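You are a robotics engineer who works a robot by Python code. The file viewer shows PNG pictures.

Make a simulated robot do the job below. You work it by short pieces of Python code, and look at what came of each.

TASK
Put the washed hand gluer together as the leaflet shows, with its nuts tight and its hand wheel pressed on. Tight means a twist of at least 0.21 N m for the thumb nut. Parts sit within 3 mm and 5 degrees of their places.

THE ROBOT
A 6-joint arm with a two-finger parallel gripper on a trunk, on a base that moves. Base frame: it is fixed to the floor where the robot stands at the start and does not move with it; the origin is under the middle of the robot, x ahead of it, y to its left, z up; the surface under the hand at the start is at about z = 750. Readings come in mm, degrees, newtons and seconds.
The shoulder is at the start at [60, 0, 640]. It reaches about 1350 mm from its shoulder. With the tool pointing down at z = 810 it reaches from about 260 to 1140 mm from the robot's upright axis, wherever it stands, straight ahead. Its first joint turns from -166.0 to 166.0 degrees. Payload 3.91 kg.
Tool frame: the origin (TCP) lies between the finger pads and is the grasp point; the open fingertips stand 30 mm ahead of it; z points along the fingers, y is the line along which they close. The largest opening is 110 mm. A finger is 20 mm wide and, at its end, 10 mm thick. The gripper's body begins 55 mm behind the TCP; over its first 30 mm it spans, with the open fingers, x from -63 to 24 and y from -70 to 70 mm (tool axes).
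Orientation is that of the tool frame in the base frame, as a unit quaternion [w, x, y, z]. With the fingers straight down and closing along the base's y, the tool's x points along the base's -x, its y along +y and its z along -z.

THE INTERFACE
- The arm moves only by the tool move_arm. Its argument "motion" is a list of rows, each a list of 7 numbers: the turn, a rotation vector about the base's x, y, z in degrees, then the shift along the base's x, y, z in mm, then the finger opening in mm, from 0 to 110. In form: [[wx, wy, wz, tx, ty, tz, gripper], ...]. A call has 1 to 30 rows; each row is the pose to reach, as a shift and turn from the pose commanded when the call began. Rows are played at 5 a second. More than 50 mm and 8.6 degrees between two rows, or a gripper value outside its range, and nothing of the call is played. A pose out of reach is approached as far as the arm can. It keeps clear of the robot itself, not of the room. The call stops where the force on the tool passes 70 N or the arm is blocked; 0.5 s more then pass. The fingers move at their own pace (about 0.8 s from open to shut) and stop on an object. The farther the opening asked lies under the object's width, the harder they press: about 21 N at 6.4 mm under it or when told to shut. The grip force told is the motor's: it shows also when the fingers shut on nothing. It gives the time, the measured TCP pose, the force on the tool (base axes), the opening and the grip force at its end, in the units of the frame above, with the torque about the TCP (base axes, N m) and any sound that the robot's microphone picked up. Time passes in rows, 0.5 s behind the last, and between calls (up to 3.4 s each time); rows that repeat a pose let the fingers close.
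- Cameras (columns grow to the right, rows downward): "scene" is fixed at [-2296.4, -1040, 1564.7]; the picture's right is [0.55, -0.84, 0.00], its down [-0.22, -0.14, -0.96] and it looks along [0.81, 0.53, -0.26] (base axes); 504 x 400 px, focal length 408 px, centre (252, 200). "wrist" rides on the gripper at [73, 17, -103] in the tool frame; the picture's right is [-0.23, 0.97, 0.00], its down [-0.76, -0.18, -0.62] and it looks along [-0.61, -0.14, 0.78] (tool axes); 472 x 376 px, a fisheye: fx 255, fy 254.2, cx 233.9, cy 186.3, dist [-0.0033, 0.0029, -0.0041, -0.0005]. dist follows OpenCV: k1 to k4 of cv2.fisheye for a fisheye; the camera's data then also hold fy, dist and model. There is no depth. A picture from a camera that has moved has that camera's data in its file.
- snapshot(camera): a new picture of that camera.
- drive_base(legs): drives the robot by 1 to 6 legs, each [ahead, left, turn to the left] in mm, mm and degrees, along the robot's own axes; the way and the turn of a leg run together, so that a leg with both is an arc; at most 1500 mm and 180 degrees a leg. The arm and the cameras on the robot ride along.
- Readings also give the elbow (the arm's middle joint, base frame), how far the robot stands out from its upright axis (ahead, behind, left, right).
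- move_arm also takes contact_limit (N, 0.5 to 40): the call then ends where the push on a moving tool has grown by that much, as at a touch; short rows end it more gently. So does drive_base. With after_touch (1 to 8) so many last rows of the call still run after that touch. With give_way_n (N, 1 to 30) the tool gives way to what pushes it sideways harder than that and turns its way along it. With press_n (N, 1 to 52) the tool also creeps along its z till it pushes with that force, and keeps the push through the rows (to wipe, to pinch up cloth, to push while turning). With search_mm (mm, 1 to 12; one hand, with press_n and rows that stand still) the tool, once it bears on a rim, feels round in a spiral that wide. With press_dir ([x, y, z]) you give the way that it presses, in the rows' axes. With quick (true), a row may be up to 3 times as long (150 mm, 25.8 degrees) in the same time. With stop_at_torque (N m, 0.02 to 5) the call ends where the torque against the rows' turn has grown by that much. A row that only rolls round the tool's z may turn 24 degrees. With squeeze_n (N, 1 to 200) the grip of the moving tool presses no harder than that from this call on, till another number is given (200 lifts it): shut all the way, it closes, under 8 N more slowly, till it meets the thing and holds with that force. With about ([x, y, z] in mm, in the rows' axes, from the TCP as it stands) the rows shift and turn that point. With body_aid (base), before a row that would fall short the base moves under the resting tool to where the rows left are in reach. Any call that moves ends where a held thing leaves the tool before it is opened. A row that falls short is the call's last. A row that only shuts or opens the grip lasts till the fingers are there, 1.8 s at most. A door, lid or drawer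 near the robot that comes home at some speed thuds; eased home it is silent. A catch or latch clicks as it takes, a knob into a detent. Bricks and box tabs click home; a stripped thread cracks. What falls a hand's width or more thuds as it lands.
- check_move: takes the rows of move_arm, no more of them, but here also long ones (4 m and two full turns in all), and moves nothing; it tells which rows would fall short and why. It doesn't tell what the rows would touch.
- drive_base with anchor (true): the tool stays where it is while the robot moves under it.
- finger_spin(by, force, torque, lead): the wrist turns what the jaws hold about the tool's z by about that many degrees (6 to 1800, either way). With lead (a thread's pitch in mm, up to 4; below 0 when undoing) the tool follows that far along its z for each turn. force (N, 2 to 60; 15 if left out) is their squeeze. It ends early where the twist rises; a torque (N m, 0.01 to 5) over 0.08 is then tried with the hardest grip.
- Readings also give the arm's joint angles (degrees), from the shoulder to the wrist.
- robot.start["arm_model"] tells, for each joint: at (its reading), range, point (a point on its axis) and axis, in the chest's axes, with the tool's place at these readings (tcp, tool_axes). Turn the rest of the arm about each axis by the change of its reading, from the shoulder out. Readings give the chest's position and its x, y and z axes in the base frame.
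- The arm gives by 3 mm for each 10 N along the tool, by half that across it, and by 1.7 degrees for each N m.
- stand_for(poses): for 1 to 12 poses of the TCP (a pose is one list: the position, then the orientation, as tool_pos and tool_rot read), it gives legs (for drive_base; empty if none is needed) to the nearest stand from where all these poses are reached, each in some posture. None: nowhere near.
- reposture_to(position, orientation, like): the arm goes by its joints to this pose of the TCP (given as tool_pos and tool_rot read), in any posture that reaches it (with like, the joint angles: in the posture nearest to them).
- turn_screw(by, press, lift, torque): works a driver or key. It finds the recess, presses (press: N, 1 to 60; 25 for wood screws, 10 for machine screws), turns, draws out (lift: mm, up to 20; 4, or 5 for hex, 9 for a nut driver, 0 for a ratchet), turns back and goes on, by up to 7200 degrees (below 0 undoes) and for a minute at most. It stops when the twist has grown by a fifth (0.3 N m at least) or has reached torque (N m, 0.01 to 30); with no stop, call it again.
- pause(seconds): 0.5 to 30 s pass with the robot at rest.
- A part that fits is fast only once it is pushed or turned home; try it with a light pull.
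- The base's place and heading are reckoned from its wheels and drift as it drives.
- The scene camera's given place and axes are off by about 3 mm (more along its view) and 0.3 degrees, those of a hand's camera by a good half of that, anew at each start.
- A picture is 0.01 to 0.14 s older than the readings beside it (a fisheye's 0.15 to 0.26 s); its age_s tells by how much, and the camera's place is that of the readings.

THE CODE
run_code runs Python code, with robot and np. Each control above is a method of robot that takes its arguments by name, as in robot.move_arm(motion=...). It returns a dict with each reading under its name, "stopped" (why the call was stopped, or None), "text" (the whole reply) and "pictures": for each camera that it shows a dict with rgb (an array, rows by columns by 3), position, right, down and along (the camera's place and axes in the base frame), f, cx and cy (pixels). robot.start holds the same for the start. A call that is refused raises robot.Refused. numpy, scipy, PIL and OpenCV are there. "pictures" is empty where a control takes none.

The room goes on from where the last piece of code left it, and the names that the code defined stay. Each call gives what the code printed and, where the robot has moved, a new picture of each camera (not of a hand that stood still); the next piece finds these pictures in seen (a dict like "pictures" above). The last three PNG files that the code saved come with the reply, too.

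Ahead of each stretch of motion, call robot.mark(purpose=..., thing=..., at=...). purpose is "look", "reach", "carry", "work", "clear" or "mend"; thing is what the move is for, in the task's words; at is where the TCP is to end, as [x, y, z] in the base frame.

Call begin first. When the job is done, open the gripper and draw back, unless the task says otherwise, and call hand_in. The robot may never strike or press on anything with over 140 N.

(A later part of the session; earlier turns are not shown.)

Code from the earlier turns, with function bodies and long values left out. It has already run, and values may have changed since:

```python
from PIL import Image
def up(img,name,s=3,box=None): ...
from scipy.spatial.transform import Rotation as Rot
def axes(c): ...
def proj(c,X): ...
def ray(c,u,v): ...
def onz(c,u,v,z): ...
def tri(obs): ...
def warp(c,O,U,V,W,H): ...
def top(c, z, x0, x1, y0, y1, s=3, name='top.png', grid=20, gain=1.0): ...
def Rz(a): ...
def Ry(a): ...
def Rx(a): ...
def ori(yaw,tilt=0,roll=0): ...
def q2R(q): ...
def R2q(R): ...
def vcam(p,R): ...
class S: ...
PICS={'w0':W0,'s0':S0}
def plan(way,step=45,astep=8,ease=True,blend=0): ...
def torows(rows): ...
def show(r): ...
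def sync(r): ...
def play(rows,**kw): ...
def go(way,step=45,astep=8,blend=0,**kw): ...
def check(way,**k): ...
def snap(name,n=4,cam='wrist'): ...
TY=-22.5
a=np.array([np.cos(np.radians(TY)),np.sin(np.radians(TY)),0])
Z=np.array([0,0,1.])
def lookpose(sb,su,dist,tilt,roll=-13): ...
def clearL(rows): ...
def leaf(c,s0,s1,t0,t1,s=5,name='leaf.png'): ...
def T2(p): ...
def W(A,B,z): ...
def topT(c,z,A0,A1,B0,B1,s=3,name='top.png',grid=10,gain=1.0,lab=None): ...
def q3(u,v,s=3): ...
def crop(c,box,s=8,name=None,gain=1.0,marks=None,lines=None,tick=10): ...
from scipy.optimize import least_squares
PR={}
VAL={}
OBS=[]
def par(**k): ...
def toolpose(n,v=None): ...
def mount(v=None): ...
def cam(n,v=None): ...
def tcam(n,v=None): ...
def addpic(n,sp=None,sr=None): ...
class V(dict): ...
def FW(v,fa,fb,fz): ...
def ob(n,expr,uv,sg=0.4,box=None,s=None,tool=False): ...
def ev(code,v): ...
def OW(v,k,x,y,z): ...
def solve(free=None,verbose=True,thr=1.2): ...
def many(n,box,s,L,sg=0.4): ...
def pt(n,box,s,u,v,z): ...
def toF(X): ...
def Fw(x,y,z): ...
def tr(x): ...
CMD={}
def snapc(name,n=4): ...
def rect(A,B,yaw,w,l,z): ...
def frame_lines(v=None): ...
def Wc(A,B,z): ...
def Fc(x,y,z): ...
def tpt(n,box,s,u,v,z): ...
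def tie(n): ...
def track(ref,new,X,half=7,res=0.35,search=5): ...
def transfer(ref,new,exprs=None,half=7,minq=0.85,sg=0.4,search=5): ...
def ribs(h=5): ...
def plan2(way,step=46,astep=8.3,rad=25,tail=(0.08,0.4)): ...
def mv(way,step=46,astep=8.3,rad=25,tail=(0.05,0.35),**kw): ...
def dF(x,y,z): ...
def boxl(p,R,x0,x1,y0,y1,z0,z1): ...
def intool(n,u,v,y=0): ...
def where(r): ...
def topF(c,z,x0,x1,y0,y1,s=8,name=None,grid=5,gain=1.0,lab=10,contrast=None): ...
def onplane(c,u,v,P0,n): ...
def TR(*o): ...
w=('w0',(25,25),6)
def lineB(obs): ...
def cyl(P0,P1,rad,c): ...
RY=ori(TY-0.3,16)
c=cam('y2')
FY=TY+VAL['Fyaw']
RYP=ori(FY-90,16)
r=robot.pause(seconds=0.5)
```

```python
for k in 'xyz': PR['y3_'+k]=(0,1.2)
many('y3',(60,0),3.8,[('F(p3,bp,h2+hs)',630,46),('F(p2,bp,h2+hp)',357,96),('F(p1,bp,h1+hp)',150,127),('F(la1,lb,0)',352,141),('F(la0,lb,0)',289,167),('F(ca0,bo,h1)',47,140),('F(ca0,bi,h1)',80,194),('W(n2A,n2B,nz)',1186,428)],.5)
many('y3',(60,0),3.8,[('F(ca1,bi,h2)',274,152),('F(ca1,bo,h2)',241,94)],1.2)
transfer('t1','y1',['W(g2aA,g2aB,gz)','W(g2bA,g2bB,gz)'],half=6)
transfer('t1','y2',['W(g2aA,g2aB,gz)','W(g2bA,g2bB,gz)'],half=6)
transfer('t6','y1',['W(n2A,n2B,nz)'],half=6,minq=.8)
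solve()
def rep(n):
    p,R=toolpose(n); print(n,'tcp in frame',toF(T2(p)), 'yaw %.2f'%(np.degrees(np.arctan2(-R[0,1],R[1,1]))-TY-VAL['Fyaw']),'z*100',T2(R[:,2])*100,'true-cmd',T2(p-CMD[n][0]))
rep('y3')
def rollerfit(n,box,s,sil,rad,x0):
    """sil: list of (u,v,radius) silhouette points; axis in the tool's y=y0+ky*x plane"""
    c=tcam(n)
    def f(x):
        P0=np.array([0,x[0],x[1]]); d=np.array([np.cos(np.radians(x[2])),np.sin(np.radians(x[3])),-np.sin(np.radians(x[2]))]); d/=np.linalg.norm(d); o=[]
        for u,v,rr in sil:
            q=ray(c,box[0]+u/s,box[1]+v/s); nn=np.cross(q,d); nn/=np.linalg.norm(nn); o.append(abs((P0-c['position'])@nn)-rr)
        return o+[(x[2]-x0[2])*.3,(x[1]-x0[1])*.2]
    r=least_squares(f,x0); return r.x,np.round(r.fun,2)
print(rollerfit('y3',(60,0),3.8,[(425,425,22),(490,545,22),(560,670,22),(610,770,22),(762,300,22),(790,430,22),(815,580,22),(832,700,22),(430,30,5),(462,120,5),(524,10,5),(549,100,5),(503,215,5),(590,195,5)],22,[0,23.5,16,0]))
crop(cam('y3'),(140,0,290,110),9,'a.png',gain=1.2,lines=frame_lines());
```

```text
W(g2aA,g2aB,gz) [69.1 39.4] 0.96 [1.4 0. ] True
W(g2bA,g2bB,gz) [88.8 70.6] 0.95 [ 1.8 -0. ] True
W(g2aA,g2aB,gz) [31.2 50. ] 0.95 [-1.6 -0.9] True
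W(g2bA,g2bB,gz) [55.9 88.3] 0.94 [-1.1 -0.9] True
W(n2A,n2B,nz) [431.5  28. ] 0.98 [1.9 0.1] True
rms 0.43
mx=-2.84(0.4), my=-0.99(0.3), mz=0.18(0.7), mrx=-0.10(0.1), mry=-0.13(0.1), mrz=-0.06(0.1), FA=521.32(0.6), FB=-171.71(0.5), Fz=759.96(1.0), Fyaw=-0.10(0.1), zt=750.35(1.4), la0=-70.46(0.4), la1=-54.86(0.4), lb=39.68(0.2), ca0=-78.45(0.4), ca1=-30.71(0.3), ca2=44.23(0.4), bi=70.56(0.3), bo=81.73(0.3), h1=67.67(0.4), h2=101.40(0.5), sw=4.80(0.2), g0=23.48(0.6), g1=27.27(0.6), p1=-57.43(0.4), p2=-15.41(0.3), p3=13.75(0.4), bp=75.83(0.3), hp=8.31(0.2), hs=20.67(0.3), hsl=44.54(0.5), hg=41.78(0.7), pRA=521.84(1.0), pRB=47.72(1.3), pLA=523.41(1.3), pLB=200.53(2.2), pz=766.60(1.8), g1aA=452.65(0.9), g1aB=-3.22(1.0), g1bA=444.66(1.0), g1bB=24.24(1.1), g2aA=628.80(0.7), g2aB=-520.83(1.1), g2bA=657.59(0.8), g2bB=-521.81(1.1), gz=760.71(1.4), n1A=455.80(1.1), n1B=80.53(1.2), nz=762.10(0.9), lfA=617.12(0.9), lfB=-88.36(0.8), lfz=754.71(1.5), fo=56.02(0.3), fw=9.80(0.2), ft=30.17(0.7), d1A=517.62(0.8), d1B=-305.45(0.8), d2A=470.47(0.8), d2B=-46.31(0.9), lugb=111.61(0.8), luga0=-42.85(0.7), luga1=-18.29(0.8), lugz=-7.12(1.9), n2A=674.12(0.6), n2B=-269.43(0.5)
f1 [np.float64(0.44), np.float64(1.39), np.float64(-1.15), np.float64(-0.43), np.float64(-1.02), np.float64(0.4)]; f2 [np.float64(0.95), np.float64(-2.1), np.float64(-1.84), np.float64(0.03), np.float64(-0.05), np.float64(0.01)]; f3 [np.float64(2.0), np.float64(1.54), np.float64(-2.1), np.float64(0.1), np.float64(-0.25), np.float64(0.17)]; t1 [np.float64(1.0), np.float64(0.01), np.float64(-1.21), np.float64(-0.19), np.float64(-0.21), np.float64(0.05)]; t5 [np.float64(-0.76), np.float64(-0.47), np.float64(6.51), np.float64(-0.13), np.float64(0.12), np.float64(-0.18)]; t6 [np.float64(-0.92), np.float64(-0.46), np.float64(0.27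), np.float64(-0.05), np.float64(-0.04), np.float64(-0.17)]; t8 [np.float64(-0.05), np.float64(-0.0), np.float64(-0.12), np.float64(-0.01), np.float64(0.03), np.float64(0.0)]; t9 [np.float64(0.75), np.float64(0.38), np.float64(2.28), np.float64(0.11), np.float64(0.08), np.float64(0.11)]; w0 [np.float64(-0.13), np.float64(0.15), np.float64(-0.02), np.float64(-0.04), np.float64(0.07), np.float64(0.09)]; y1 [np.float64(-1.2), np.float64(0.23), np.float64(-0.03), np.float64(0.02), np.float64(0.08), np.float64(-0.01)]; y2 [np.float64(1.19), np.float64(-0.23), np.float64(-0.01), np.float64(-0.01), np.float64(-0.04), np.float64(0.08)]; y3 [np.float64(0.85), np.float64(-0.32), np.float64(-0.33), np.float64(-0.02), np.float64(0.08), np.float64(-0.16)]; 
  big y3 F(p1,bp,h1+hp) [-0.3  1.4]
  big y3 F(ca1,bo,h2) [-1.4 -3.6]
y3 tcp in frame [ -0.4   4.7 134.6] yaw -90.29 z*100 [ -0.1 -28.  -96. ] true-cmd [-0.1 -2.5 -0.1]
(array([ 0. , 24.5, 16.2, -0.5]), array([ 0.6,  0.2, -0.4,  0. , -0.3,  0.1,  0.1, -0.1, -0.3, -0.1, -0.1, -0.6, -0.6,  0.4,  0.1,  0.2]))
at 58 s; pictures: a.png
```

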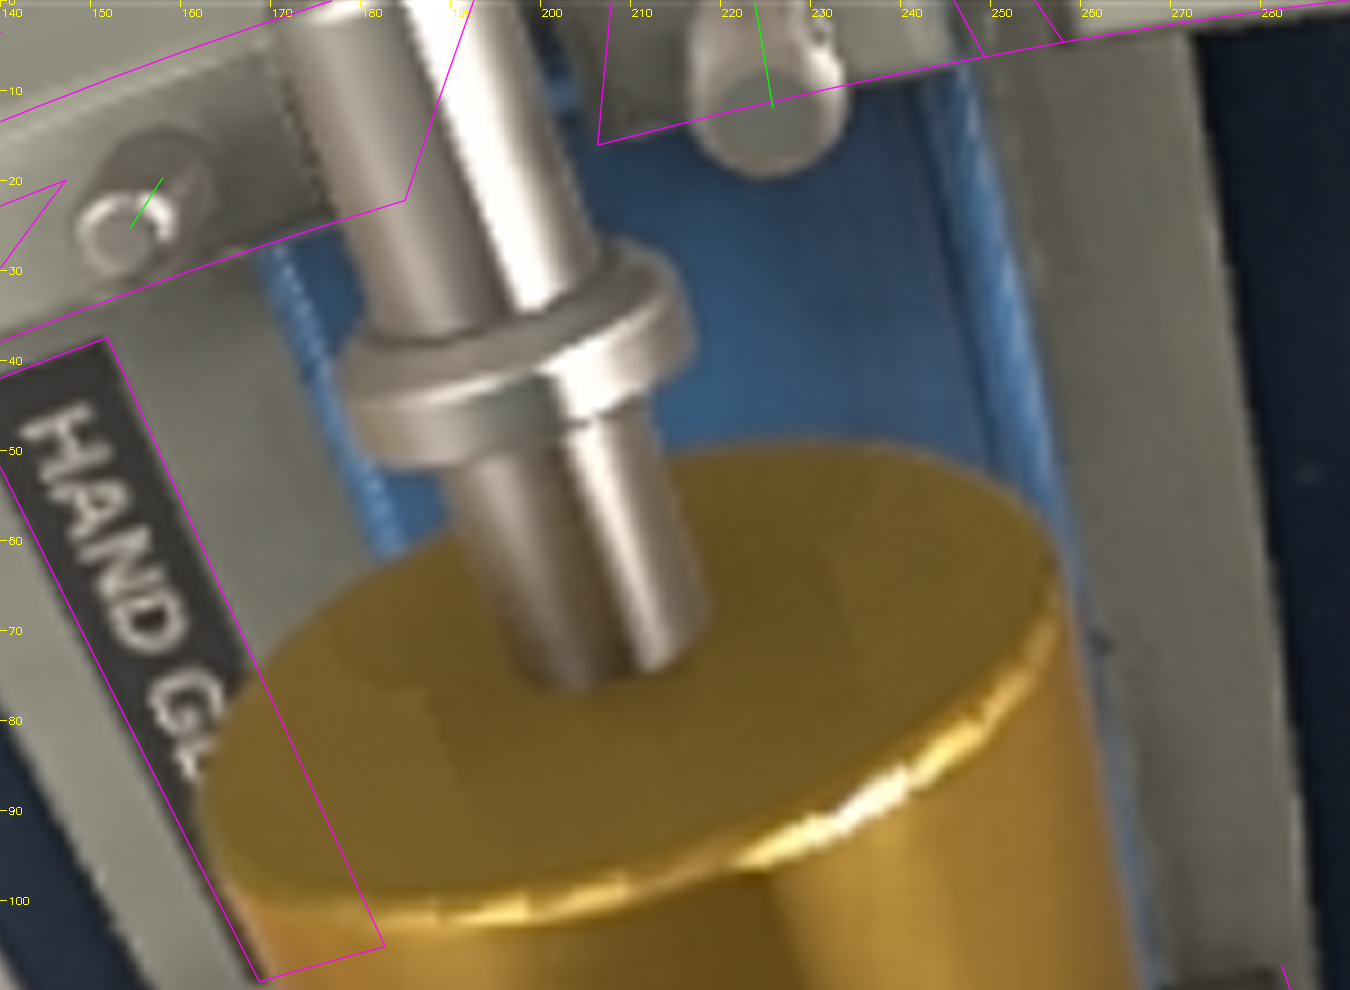

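```python
OBS[:]=[o for o in OBS if not(o[0]=='y3' and o[1]=='F(ca1,bo,h2)')]
def axial(n,x,box,s,pts):
    c=tcam(n); p,R=toolpose(n)
    P0=np.array([0,x[0],x[1]]); d=np.array([np.cos(np.radians(x[2])),np.sin(np.radians(x[3])),-np.sin(np.radians(x[2]))]); d/=np.linalg.norm(d)
    for nm,u,v,rr in pts:
        q=ray(c,box[0]+u/s,box[1]+v/s); o=c['position']-P0; qo=q-d*(q@d); oo=o-d*(o@d)
        A_,B_,C_=qo@qo,2*qo@oo,oo@oo-rr*rr; t=(-B_-np.sqrt(B_*B_-4*A_*C_))/(2*A_); sx=(o+q*t)@d
        print(nm,round(sx,1),toF(T2(p+R@(P0+d*sx))))
    print('axis dir',T2(R@d)*100,'centre',toF(T2(p+R@P0)))
axial('y3',[0,24.5,16.2,-0.5],(140,0),9,[('collar out j',500,328,5),('collar out edge',520,378,7.5),('collar in edge',540,437,7.5),('face j',612,686,5),('face edge',640,895,22)])
```

```text
collar out j 69.5 [ -0.7  67.4 111. ]
collar out edge 67.8 [ -0.7  65.6 111. ]
collar in edge 64.8 [ -0.6  62.6 111. ]
face j 50.2 [ -0.6  48.  111.1]
face edge 49.1 [ -0.6  46.9 111.1]
axis dir [ -0.2 100.   -0.1] centre [ -0.4  -2.2 111.1]
at 58 s; pictures: none, as the robot has not moved
```

```python
p0=S.p.copy()
r=go([(p0+dF(-.4,1.7,-4),None,None),(p0+dF(-.4,1.7,-66),None,None)],step=5,contact_limit=5); where(r)
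```

```text
t 60.6 pos [ 417.6 -351.1  859.5] yaw -112.8 z [-0.105, -0.257, -0.961] F [0.1, 0.5, -5.6] T [0.04, -0.02, 0.01] gap 43.7 gf 21.3 stopped stopped in row 10: the force on the tool changed by as much as was asked; the commanded pose now lies on the row's line, as far along as the tool got
   | joints allow a turn about the tool's z of: [90.0, -250.0]
   | stopped in row 10: the force on the tool changed by as much as was asked; the commanded pose now lies on the row's line, as far along as the tool got
F(table) [-0.1  0.5 -5.6] T [44.6 -3.2 10. ] contact A,B if vertical [-0.6 -8. ] tcp [-1.2  7.1 99.5]
at 61 s; pictures: scene, wrist
```

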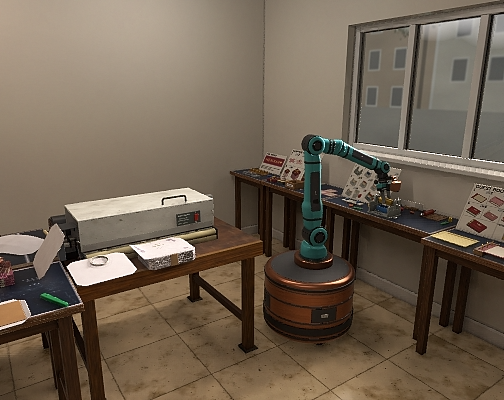

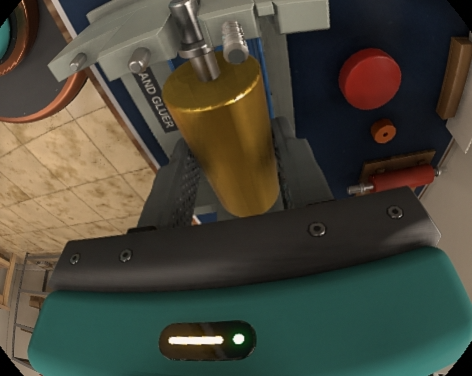

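```python
snapc('y4'); snap('s8',8,'scene')
crop(cam('y4'),(110,0,330,225),5,'a.png',gain=1.2,lines=frame_lines())
crop(PICS['s8'],(362,165,412,220),14,'b.png',gain=1.5);
```

```text
y4 cmd [ 520.2 -164.6  859.5] read [ 520.6 -166.5  860.3] drot [-0.09, 0.07, 0.02]
at 61 s; pictures: a.png, b.png
```

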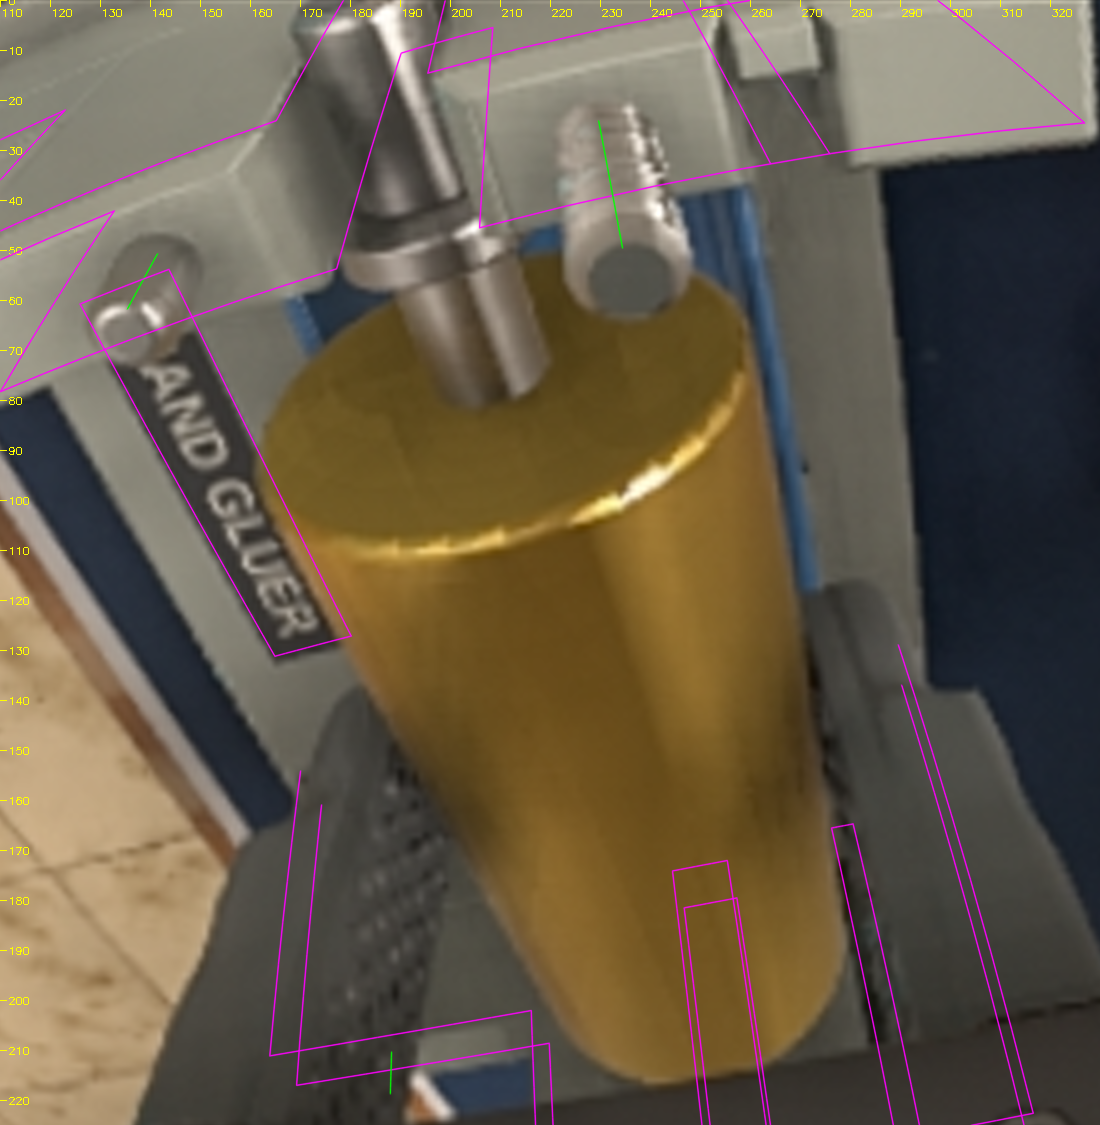

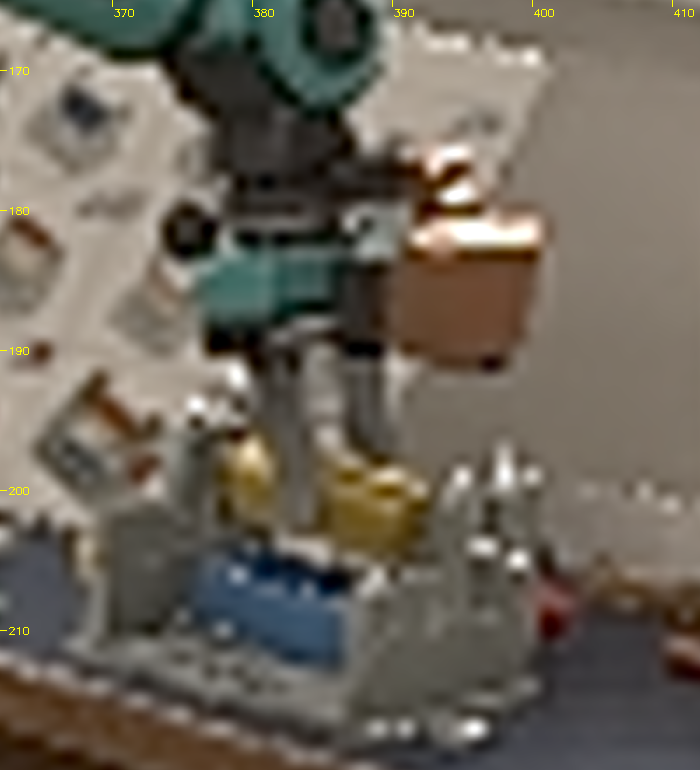

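```python
for k in 'xyz': PR['y4_'+k]=(0,1.2)
many('y4',(110,0),5,[('F(p3,bp,h2+hs)',630,277),('F(p2,bp,h2+hp)',130,332),('F(la0,-lb,0)',276,662)],.5)
many('y4',(110,0),5,[('F(ca2,bi,h2)',1098,142)],1.)
transfer('y3','y4',['W(n2A,n2B,nz)','F(p1,bp,h1+hp)','F(ca0,bo,h1)','F(ca0,bi,h1)'],half=5,minq=.8)
solve(verbose=False); rep('y4')
def rollerfit(n,box,s,sil,x0,wa=0.02):
    c=tcam(n)
    def f(x):
        P0=np.array([0,x[0],x[1]]); d=np.array([np.cos(np.radians(x[2])),np.sin(np.radians(x[3])),-np.sin(np.radians(x[2]))]); d/=np.linalg.norm(d); o=[]
        for u,v,rr in sil:
            q=ray(c,box[0]+u/s,box[1]+v/s); nn=np.cross(q,d); nn/=np.linalg.norm(nn); o.append(abs((P0-c['position'])@nn)-rr)
        return o+[(x[2]-x0[2])*wa,(x[1]-x0[1])*.3]
    r=least_squares(f,x0); return r.x,np.round(r.fun,2)
x,res=rollerfit('y4',(110,0),5,[(283,555,22),(360,695,22),(450,835,22),(545,1000,22),(756,380,22),(785,540,22),(820,720,22),(843,900,22),(312,85,5),(350,190,5),(424,45,5),(462,175,5),(405,305,5),(430,370,5),(526,275,5),(546,350,5)],[0,24.5,20,0]);print(x,res)
axial('y4',x,(110,0),5,[('collar out j',420,210,5),('collar out edge',430,250,7.5),('collar in edge',440,282,7.5),('face j',495,405,5),('face edge',520,535,22),('end',360,18,5)])
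crop(cam('y4'),(140,0,290,110),9,'a.png',gain=1.2,lines=frame_lines());
```

```text
F(p1,bp,h1+hp) [75.7 62.9] 0.87 [-0.5 -1. ] True
F(ca0,bo,h1) [47.  64.9] 0.99 [-0.6 -1. ] True
F(ca0,bi,h1) [58.  80.8] 0.8 [-0.6 -0.8] True
W(n2A,n2B,nz) [385.3 133.9] 0.99 [ 1.8 -2. ] True
y4 tcp in frame [-1.   5.8 98.7] yaw -90.14 z*100 [ -0.  -28.1 -96. ] true-cmd [ 0.2 -1.5 -0.3]
[ 0.1 21.9 19.3 -0.6] [ 0.5  0.7 -0.1  0.1  0.1 -0.   0.4 -0.1 -0.6 -0.2 -0.9 -1.5 -0.8 -0.7  0.7  0.4 -0.  -0.8]
collar out j 69.3 [-1.5 68.9 81.3]
collar out edge 66.9 [-1.5 66.5 81.2]
collar in edge 64.1 [-1.5 63.7 81. ]
face j 50.3 [-1.3 49.8 80.3]
face edge 49.5 [-1.3 49.1 80.2]
end 85.3 [-1.6 84.9 82.1]
axis dir [-0.7 99.9  5.3] centre [-0.9 -0.3 77.6]
at 61 s; pictures: a.png
```

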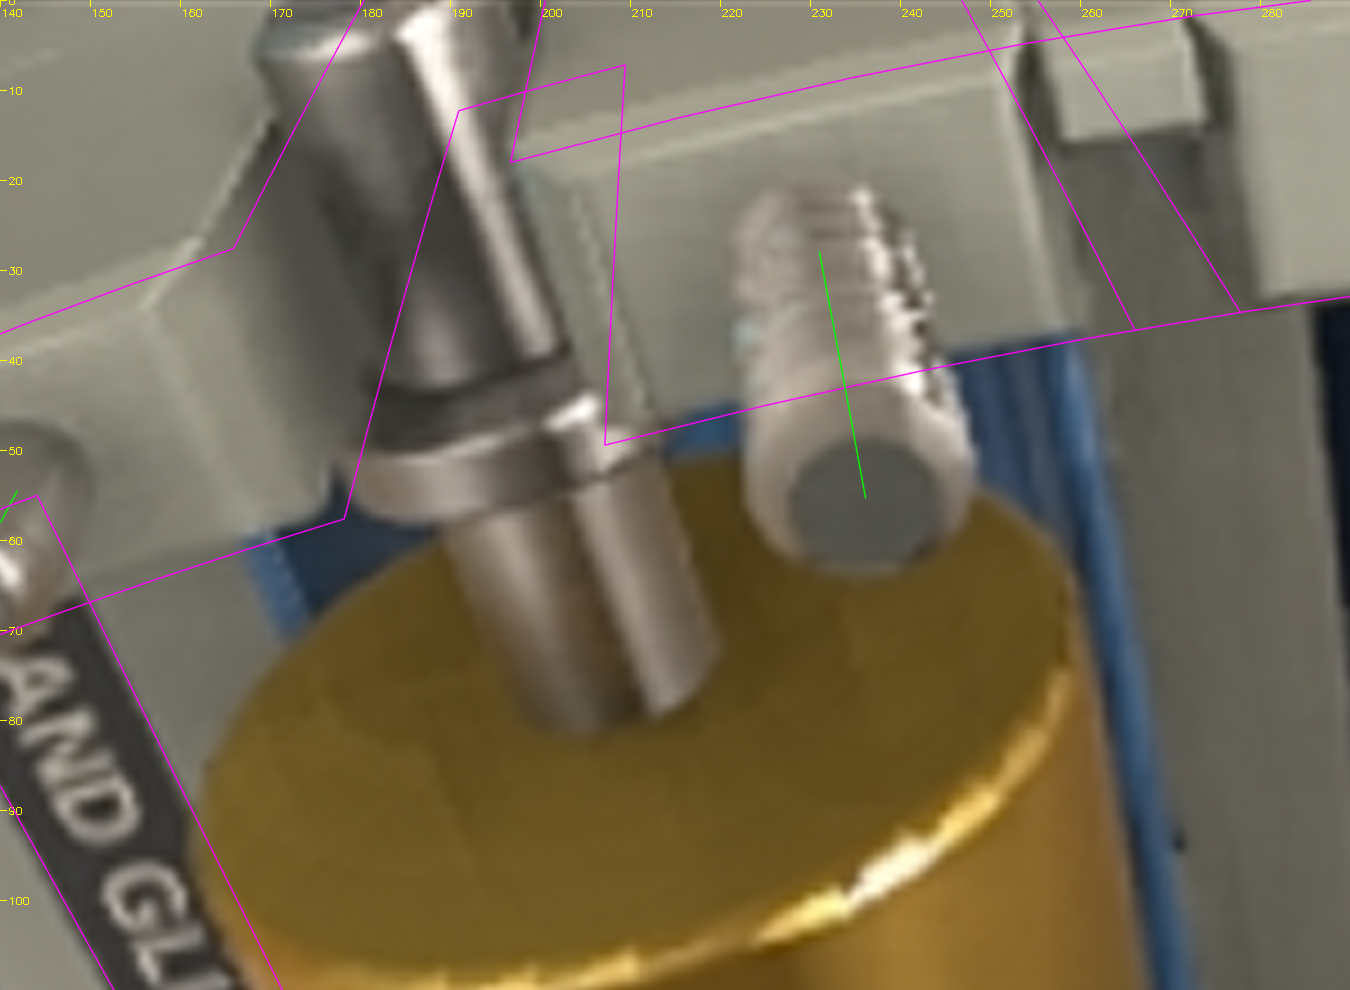

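```python
p0=S.p.copy(); Rn_=Rz(-0.35)@Rot.from_rotvec(-a*np.radians(-0)).as_matrix()@S.R
Rn_=Rot.from_rotvec(a*np.radians(-1.5)).as_matrix()@Rn_
print('axis after',T2(Rn_@np.array([np.cos(np.radians(19.3)),np.sin(np.radians(-.6)),-np.sin(np.radians(19.3))]))*100)
# keep the roller's centre fixed through the turn
cen=np.array([0,0,22.]); p1=p0+S.R@cen-Rn_@cen
r=go([(p1+dF(.6,-.3,-2),Rn_,None),(p1+dF(.6,-.3,-32),None,None)],step=4,contact_limit=6); where(r)
```

```text
axis after [  0.  100.    2.9]
t 62.0 pos [ 418.6 -349.8  852.6] yaw -112.8 z [-0.121, -0.282, -0.952] F [-0.4, 0.4, -5.4] T [0.04, -0.02, -0.01] gap 43.7 gf 21.0 stopped stopped in row 5: the force on the tool changed by as much as was asked; the commanded pose now lies on the row's line, as far along as the tool got
   | joints allow a turn about the tool's z of: [80.0, -250.0]
   | stopped in row 5: the force on the tool changed by as much as was asked; the commanded pose now lies on the row's line, as far along as the tool got
F(table) [-0.5  0.2 -5.4] T [ 44.6  -3.2 -10. ] contact A,B if vertical [-0.6 -8.3] tcp [-0.8  8.9 92.1]
at 62 s; pictures: scene, wrist
```

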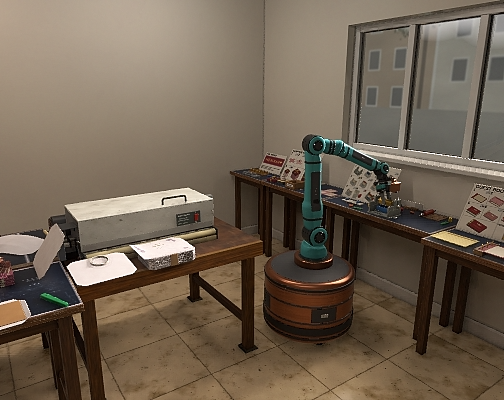

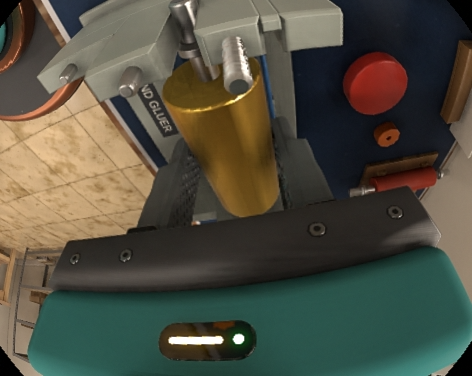

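```python
snapc('y5')
pp=S.p+dF(0,0,-3)
r=play([(pp,S.R,S.g)]*3); where(r)
snapc('y6')
o=[crop(PICS[k],(140,0,290,225),4.6,gain=1.3) for k in('y4','y6')];Image.fromarray(np.hstack(o)).save('b.png')
```

```text
y5 cmd [ 520.6 -163.   852.6] read [ 518.9 -165.3  852.4] drot [0.28, -0.02, -0.04]
t 62.7 pos [ 418.6 -350.3  849.9] yaw -112.8 z [-0.122, -0.28, -0.952] F [-5.3, -1.4, -2.5] T [0.05, 0.1, -0.05] gap 43.7 gf 21.2 stopped None
   | mean force: [-4.36, -1.21, -2.44]
   | joints allow a turn about the tool's z of: [80.0, -250.0]
F(table) [-4.4 -3.3 -2.5] T [  7.9 111.5 -50. ] contact A,B if vertical [44.6 -3.2] tcp [-0.6  8.4 89.4]
y6 cmd [ 520.6 -163.   849.6] read [ 521.5 -165.3  850.7] drot [0.09, 0.05, 0.07]
at 63 s; pictures: scene, wrist, b.png
```

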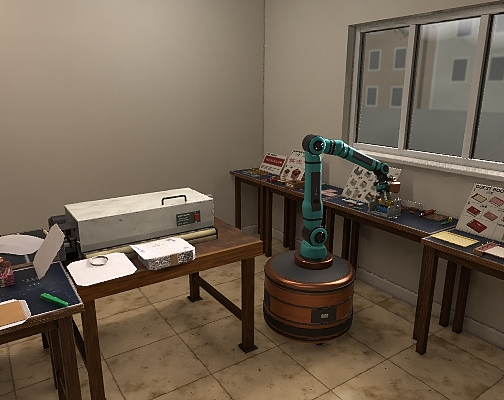

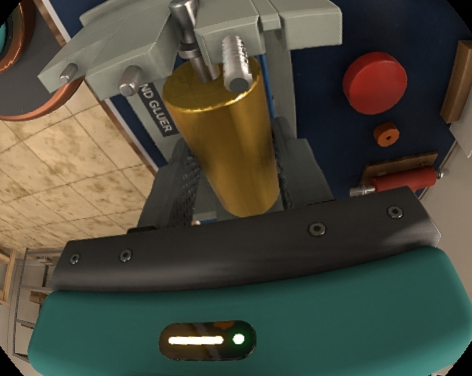

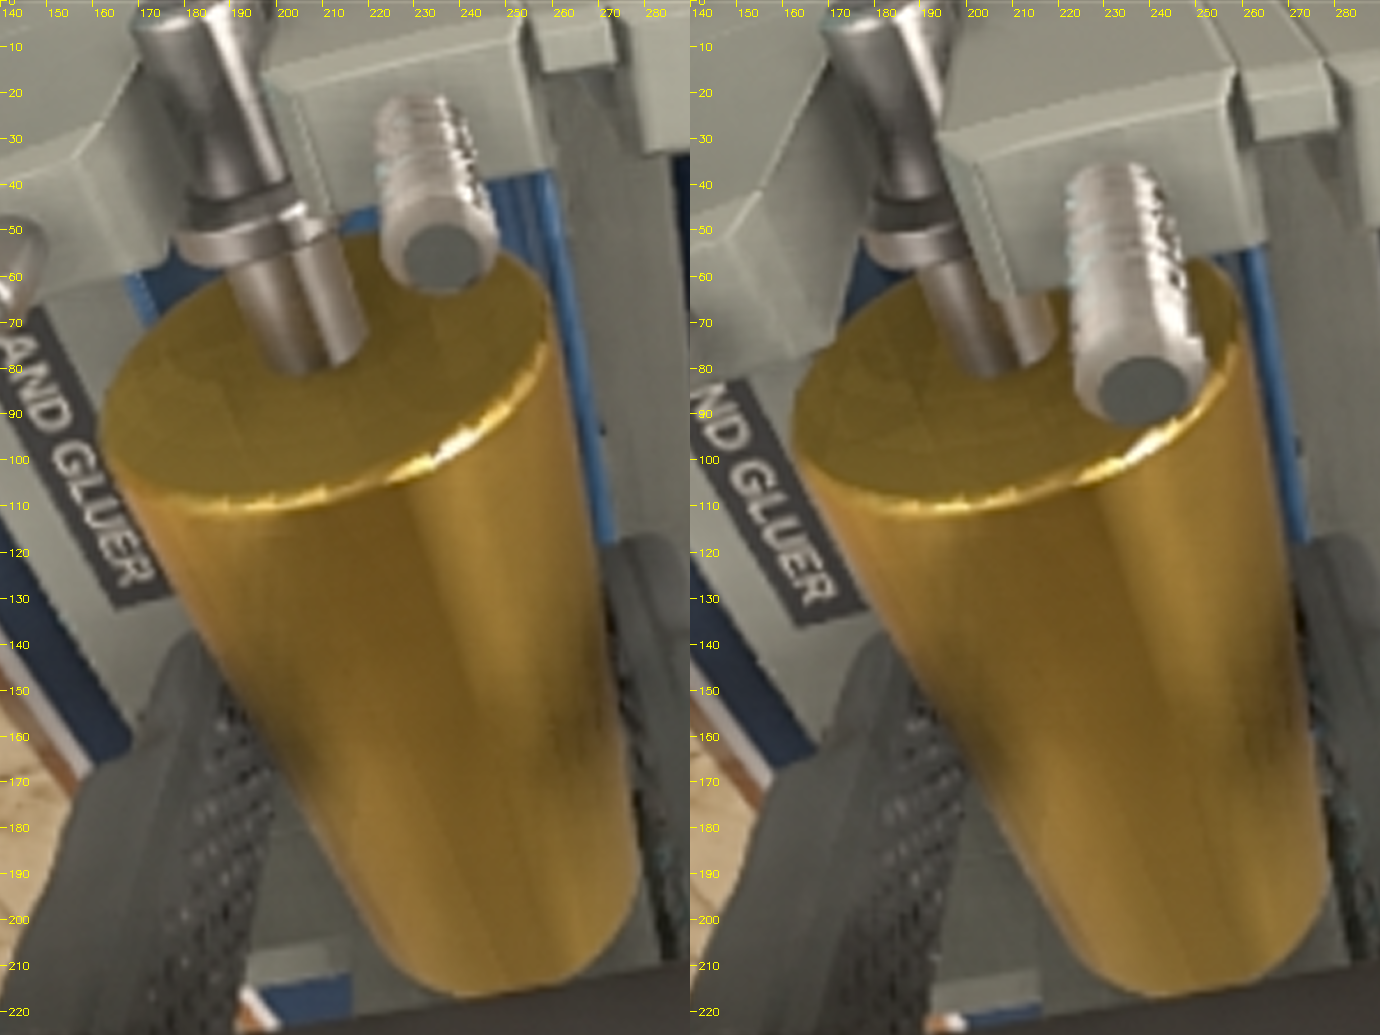

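```python
p0=S.p.copy()
r=go([(p0+dF(-.9,-.4,-1),None,None),(p0+dF(-.9,-.4,-23),None,None)],step=4,contact_limit=8); where(r)
```

```text
t 64.9 pos [ 418.3 -351.   830.6] yaw -112.9 z [-0.123, -0.286, -0.95] F [-2.4, 0.7, -1.4] T [-0.17, 0.11, 0.01] gap 43.7 gf 21.1 stopped stopped in row 7: the force on the tool changed by as much as was asked; the commanded pose now lies on the row's line, as far along as the tool got
   | joints allow a turn about the tool's z of: [80.0, -250.0]
   | stopped in row 7: the force on the tool changed by as much as was asked; the commanded pose now lies on the row's line, as far along as the tool got
F(table) [-2.5 -0.3 -1.4] T [-199.2   36.6   10. ] contact A,B if vertical [ 26.1 142.3] tcp [-0.6  7.7 70.1]
at 65 s; pictures: scene, wrist
```

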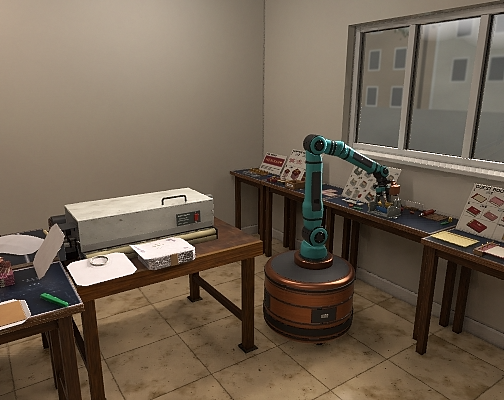

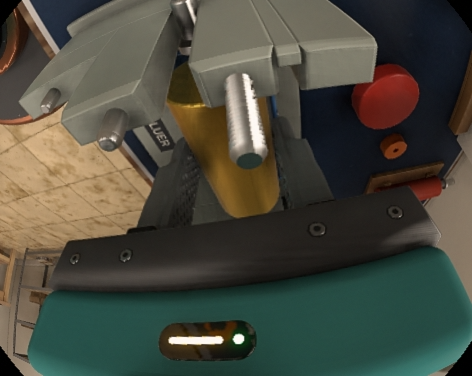

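```python
snapc('y7')
crop(PICS['s1'],(340,230,504,370),7,'a.png',gain=1.8)
o=[crop(cam('y1'),(370,50,472,190),6,gain=1.5),crop(cam('t14'),(0,60,102,200),6,gain=1.5)];Image.fromarray(np.hstack(o)).save('b.png')
crop(cam('y3'),(330,0,472,330),3.6,'c.png',gain=1.5);
```

```text
y7 cmd [ 520.8 -164.2  830.6] read [ 521.3 -165.5  831.9] drot [0.05, 0.05, -0.02]
at 65 s; pictures: a.png, b.png, c.png
```

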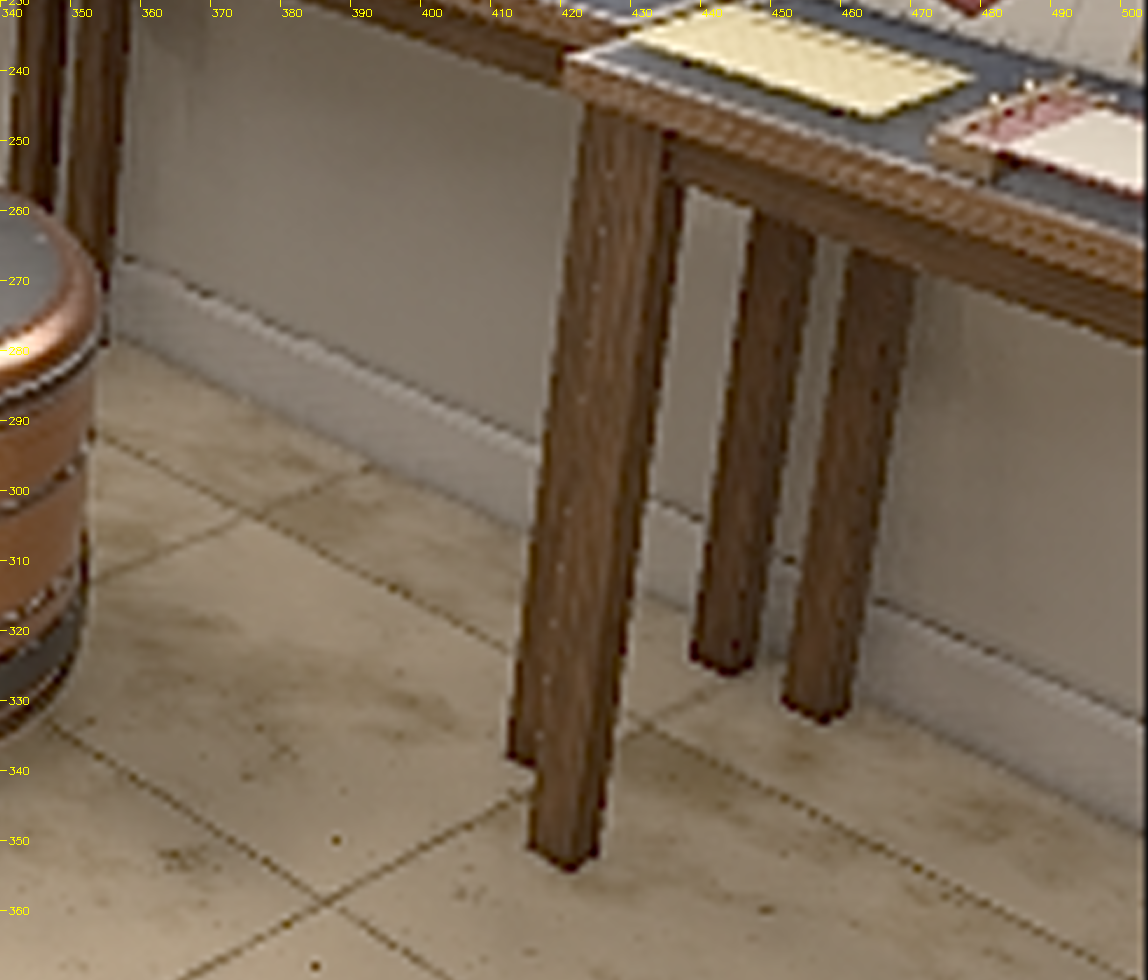

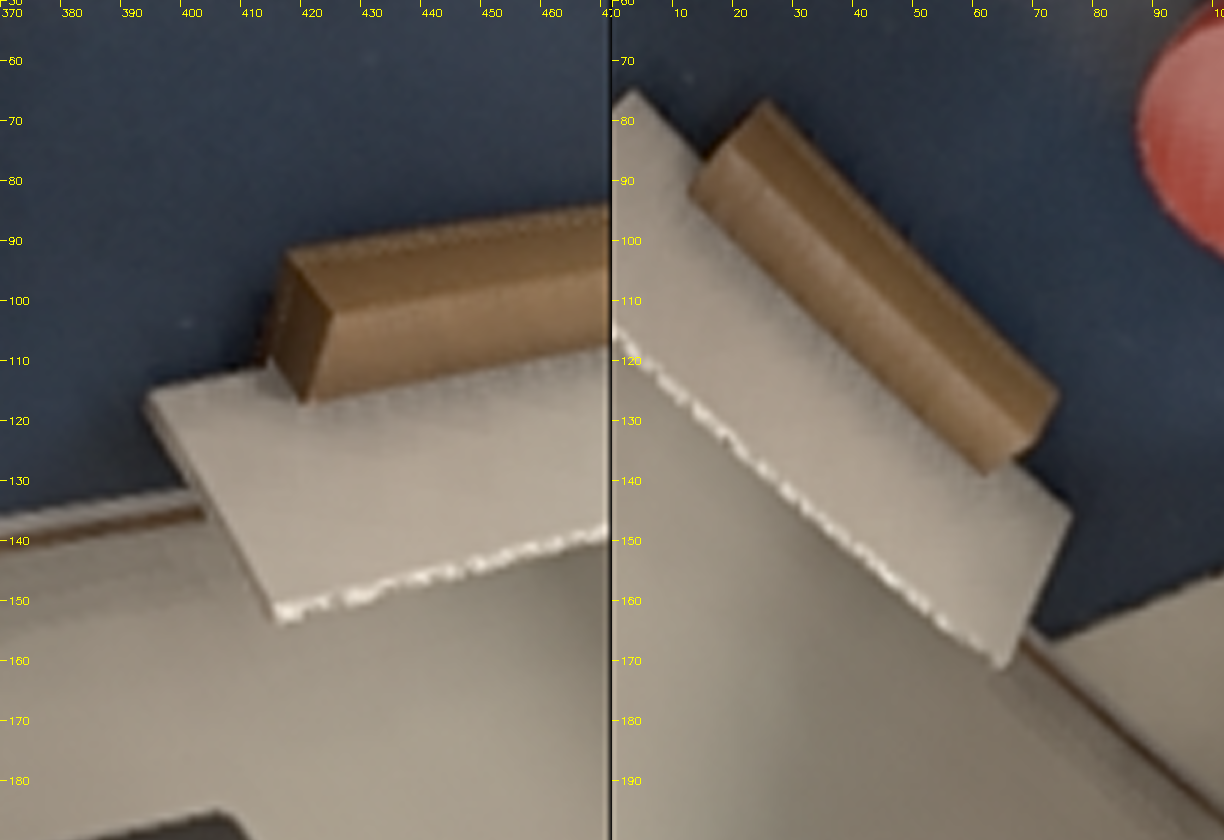

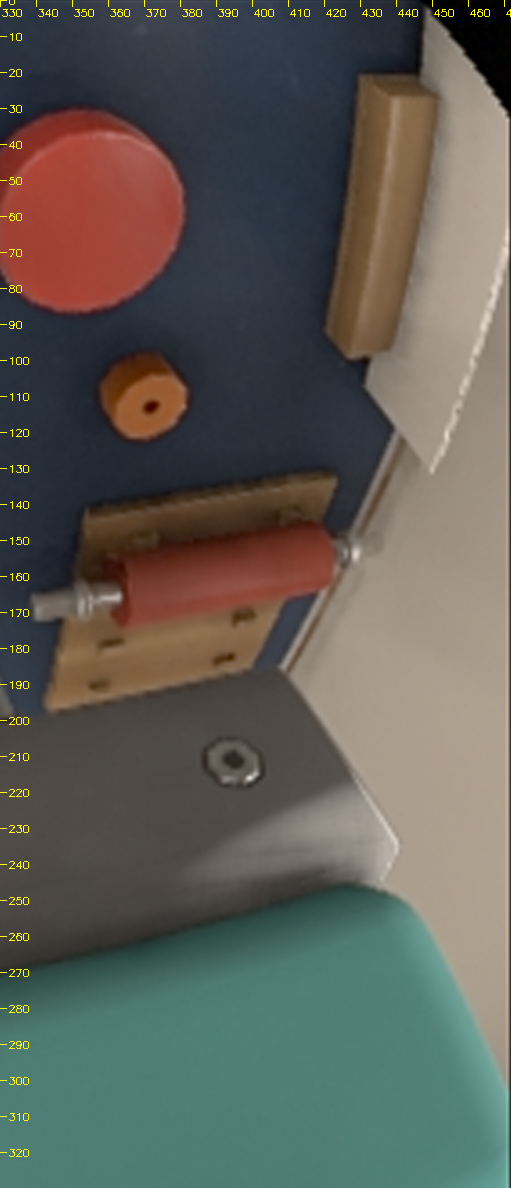

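```python
def sp(u,v,z,box=(340,230),s=7): return T2(onz(PICS['s1'],box[0]+u/s+2.4,box[1]+v/s-0.7,z))
print('skirting foot',sp(130,345,0),sp(500,525,0),sp(900,715,0),sp(1130,828,0))
print('rear legs front corner',sp(735,675,0),'rear corner',sp(757,662,0),sp(828,722,0),'front leg',sp(530,768,0),sp(570,872,0))
y1=('y1',(370,50),6); y3=('y3',(330,0),3.6)
BTR=TR((*y1,280,618),(*y3,431,473),(*w,768,655)); BBR=TR((*y1,152,393),(*y3,365,387),(*w,808,574)); print('blade top right',BTR,'bottom right',BBR)
t6b=crop(cam('t6'),(0,90,80,230),7,'a.png',gain=1.5)
print('TL',pt(*w,1342,683,BTR[0][2]),'BL',pt(*w,1336,596,BBR[0][2]))
print('holder top',TR((*y1,333,313),(*y3,362,357)),TR((*y1,304,403),(*y3,391,350)))
# sill underside meeting the wall
crop(PICS['l1'],(0,190,80,260),12,'b.png',gain=1.2);
```

```text
skirting foot [831.4 265.4   0. ] [ 826.8 -250.6    0. ] [ 830.5 -681.9    0. ] [ 826.5 -891.6    0. ]
rear legs front corner [ 764.6 -554.9    0. ] rear corner [ 804.  -554.2    0. ] [ 762.6 -649.6    0. ] front leg [ 463.3 -535.2    0. ] [ 356.3 -647.7    0. ]
blade top right (array([ 778.5, -278. ,  802.9]), [array([-0.5,  0.2]), array([1. , 0.1]), array([ 0.1, -0.9])]) bottom right (array([ 777. , -278.5,  756. ]), [array([-0.2,  0.3]), array([0. , 0.1]), array([ 0.3, -0.2])])
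TL [ 766.3 -125.6  802.9] BL [ 762.5 -125.7  756. ]
holder top (array([ 755.1, -252.5,  766.3]), [array([0.5, 2.6]), array([-1.8, -0.8])]) (array([ 773. , -252.2,  765.8]), [array([0. , 0.1]), array([-0.1, -0. ])])
at 65 s; pictures: a.png, b.png
```

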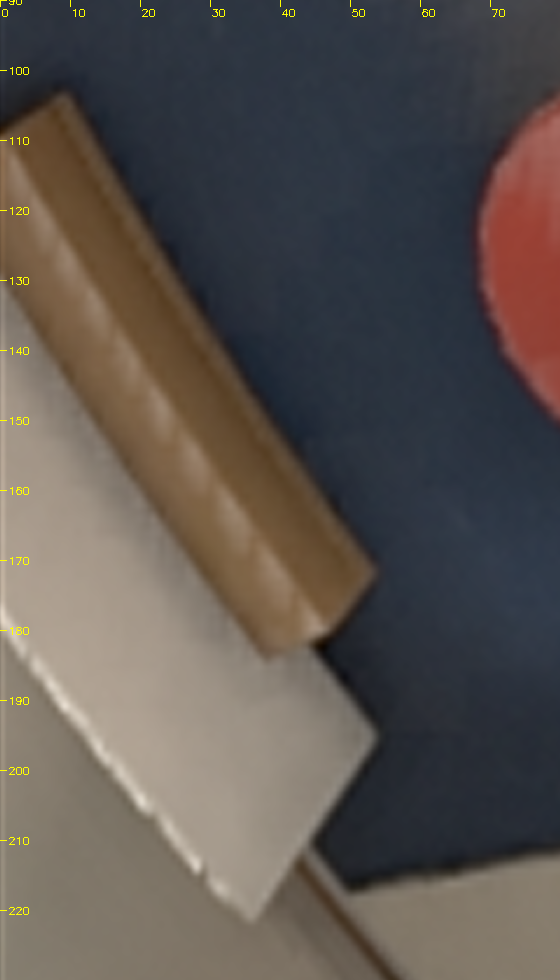

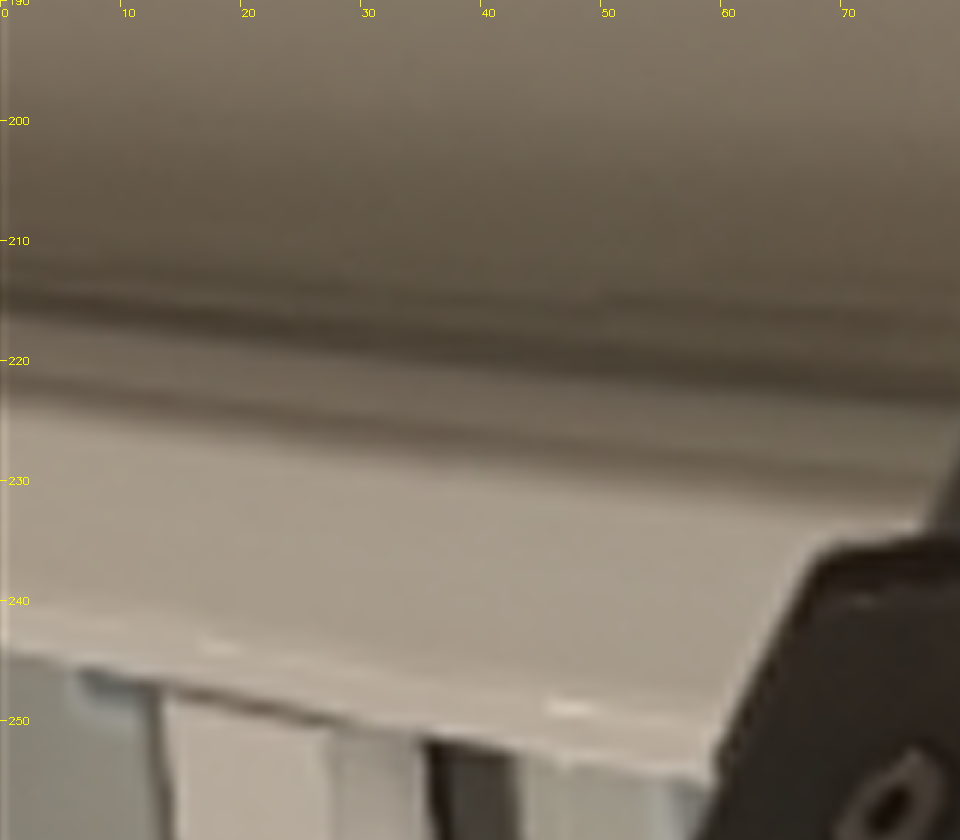

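```python
def Bline(A,z,col=(255,0,255)): return ([W(A,B,z) for B in np.linspace(-1500,900,25)],col)
Ls=[Bline(765,1052),Bline(765,1079,(0,255,0)),Bline(847,1052,(0,255,255)),Bline(847,1079,(255,255,0))]
addpic('l1');addpic('l2')
o=[crop(cam('w0'),(0,220,80,340),5.5,gain=1.0),crop(cam('w0'),(0,220,80,340),5.5,gain=1.0,lines=Ls),crop(cam('l1'),(0,180,80,300),5.5,lines=Ls)];Image.fromarray(np.hstack(o)).save('a.png')
o=[crop(cam('l2'),(0,180,80,300),5.5,lines=Ls),crop(cam('l2'),(392,180,472,300),5.5,lines=Ls),crop(cam('l1'),(392,180,472,300),5.5,lines=Ls)];Image.fromarray(np.hstack(o)).save('b.png')
sc=dict(PICS['s1']); sc['cx']-=2.4; sc['cy']+=0.7
crop(sc,(325,125,450,185),11,'c.png',lines=Ls);
```

```text
at 65 s; pictures: a.png, b.png, c.png
```

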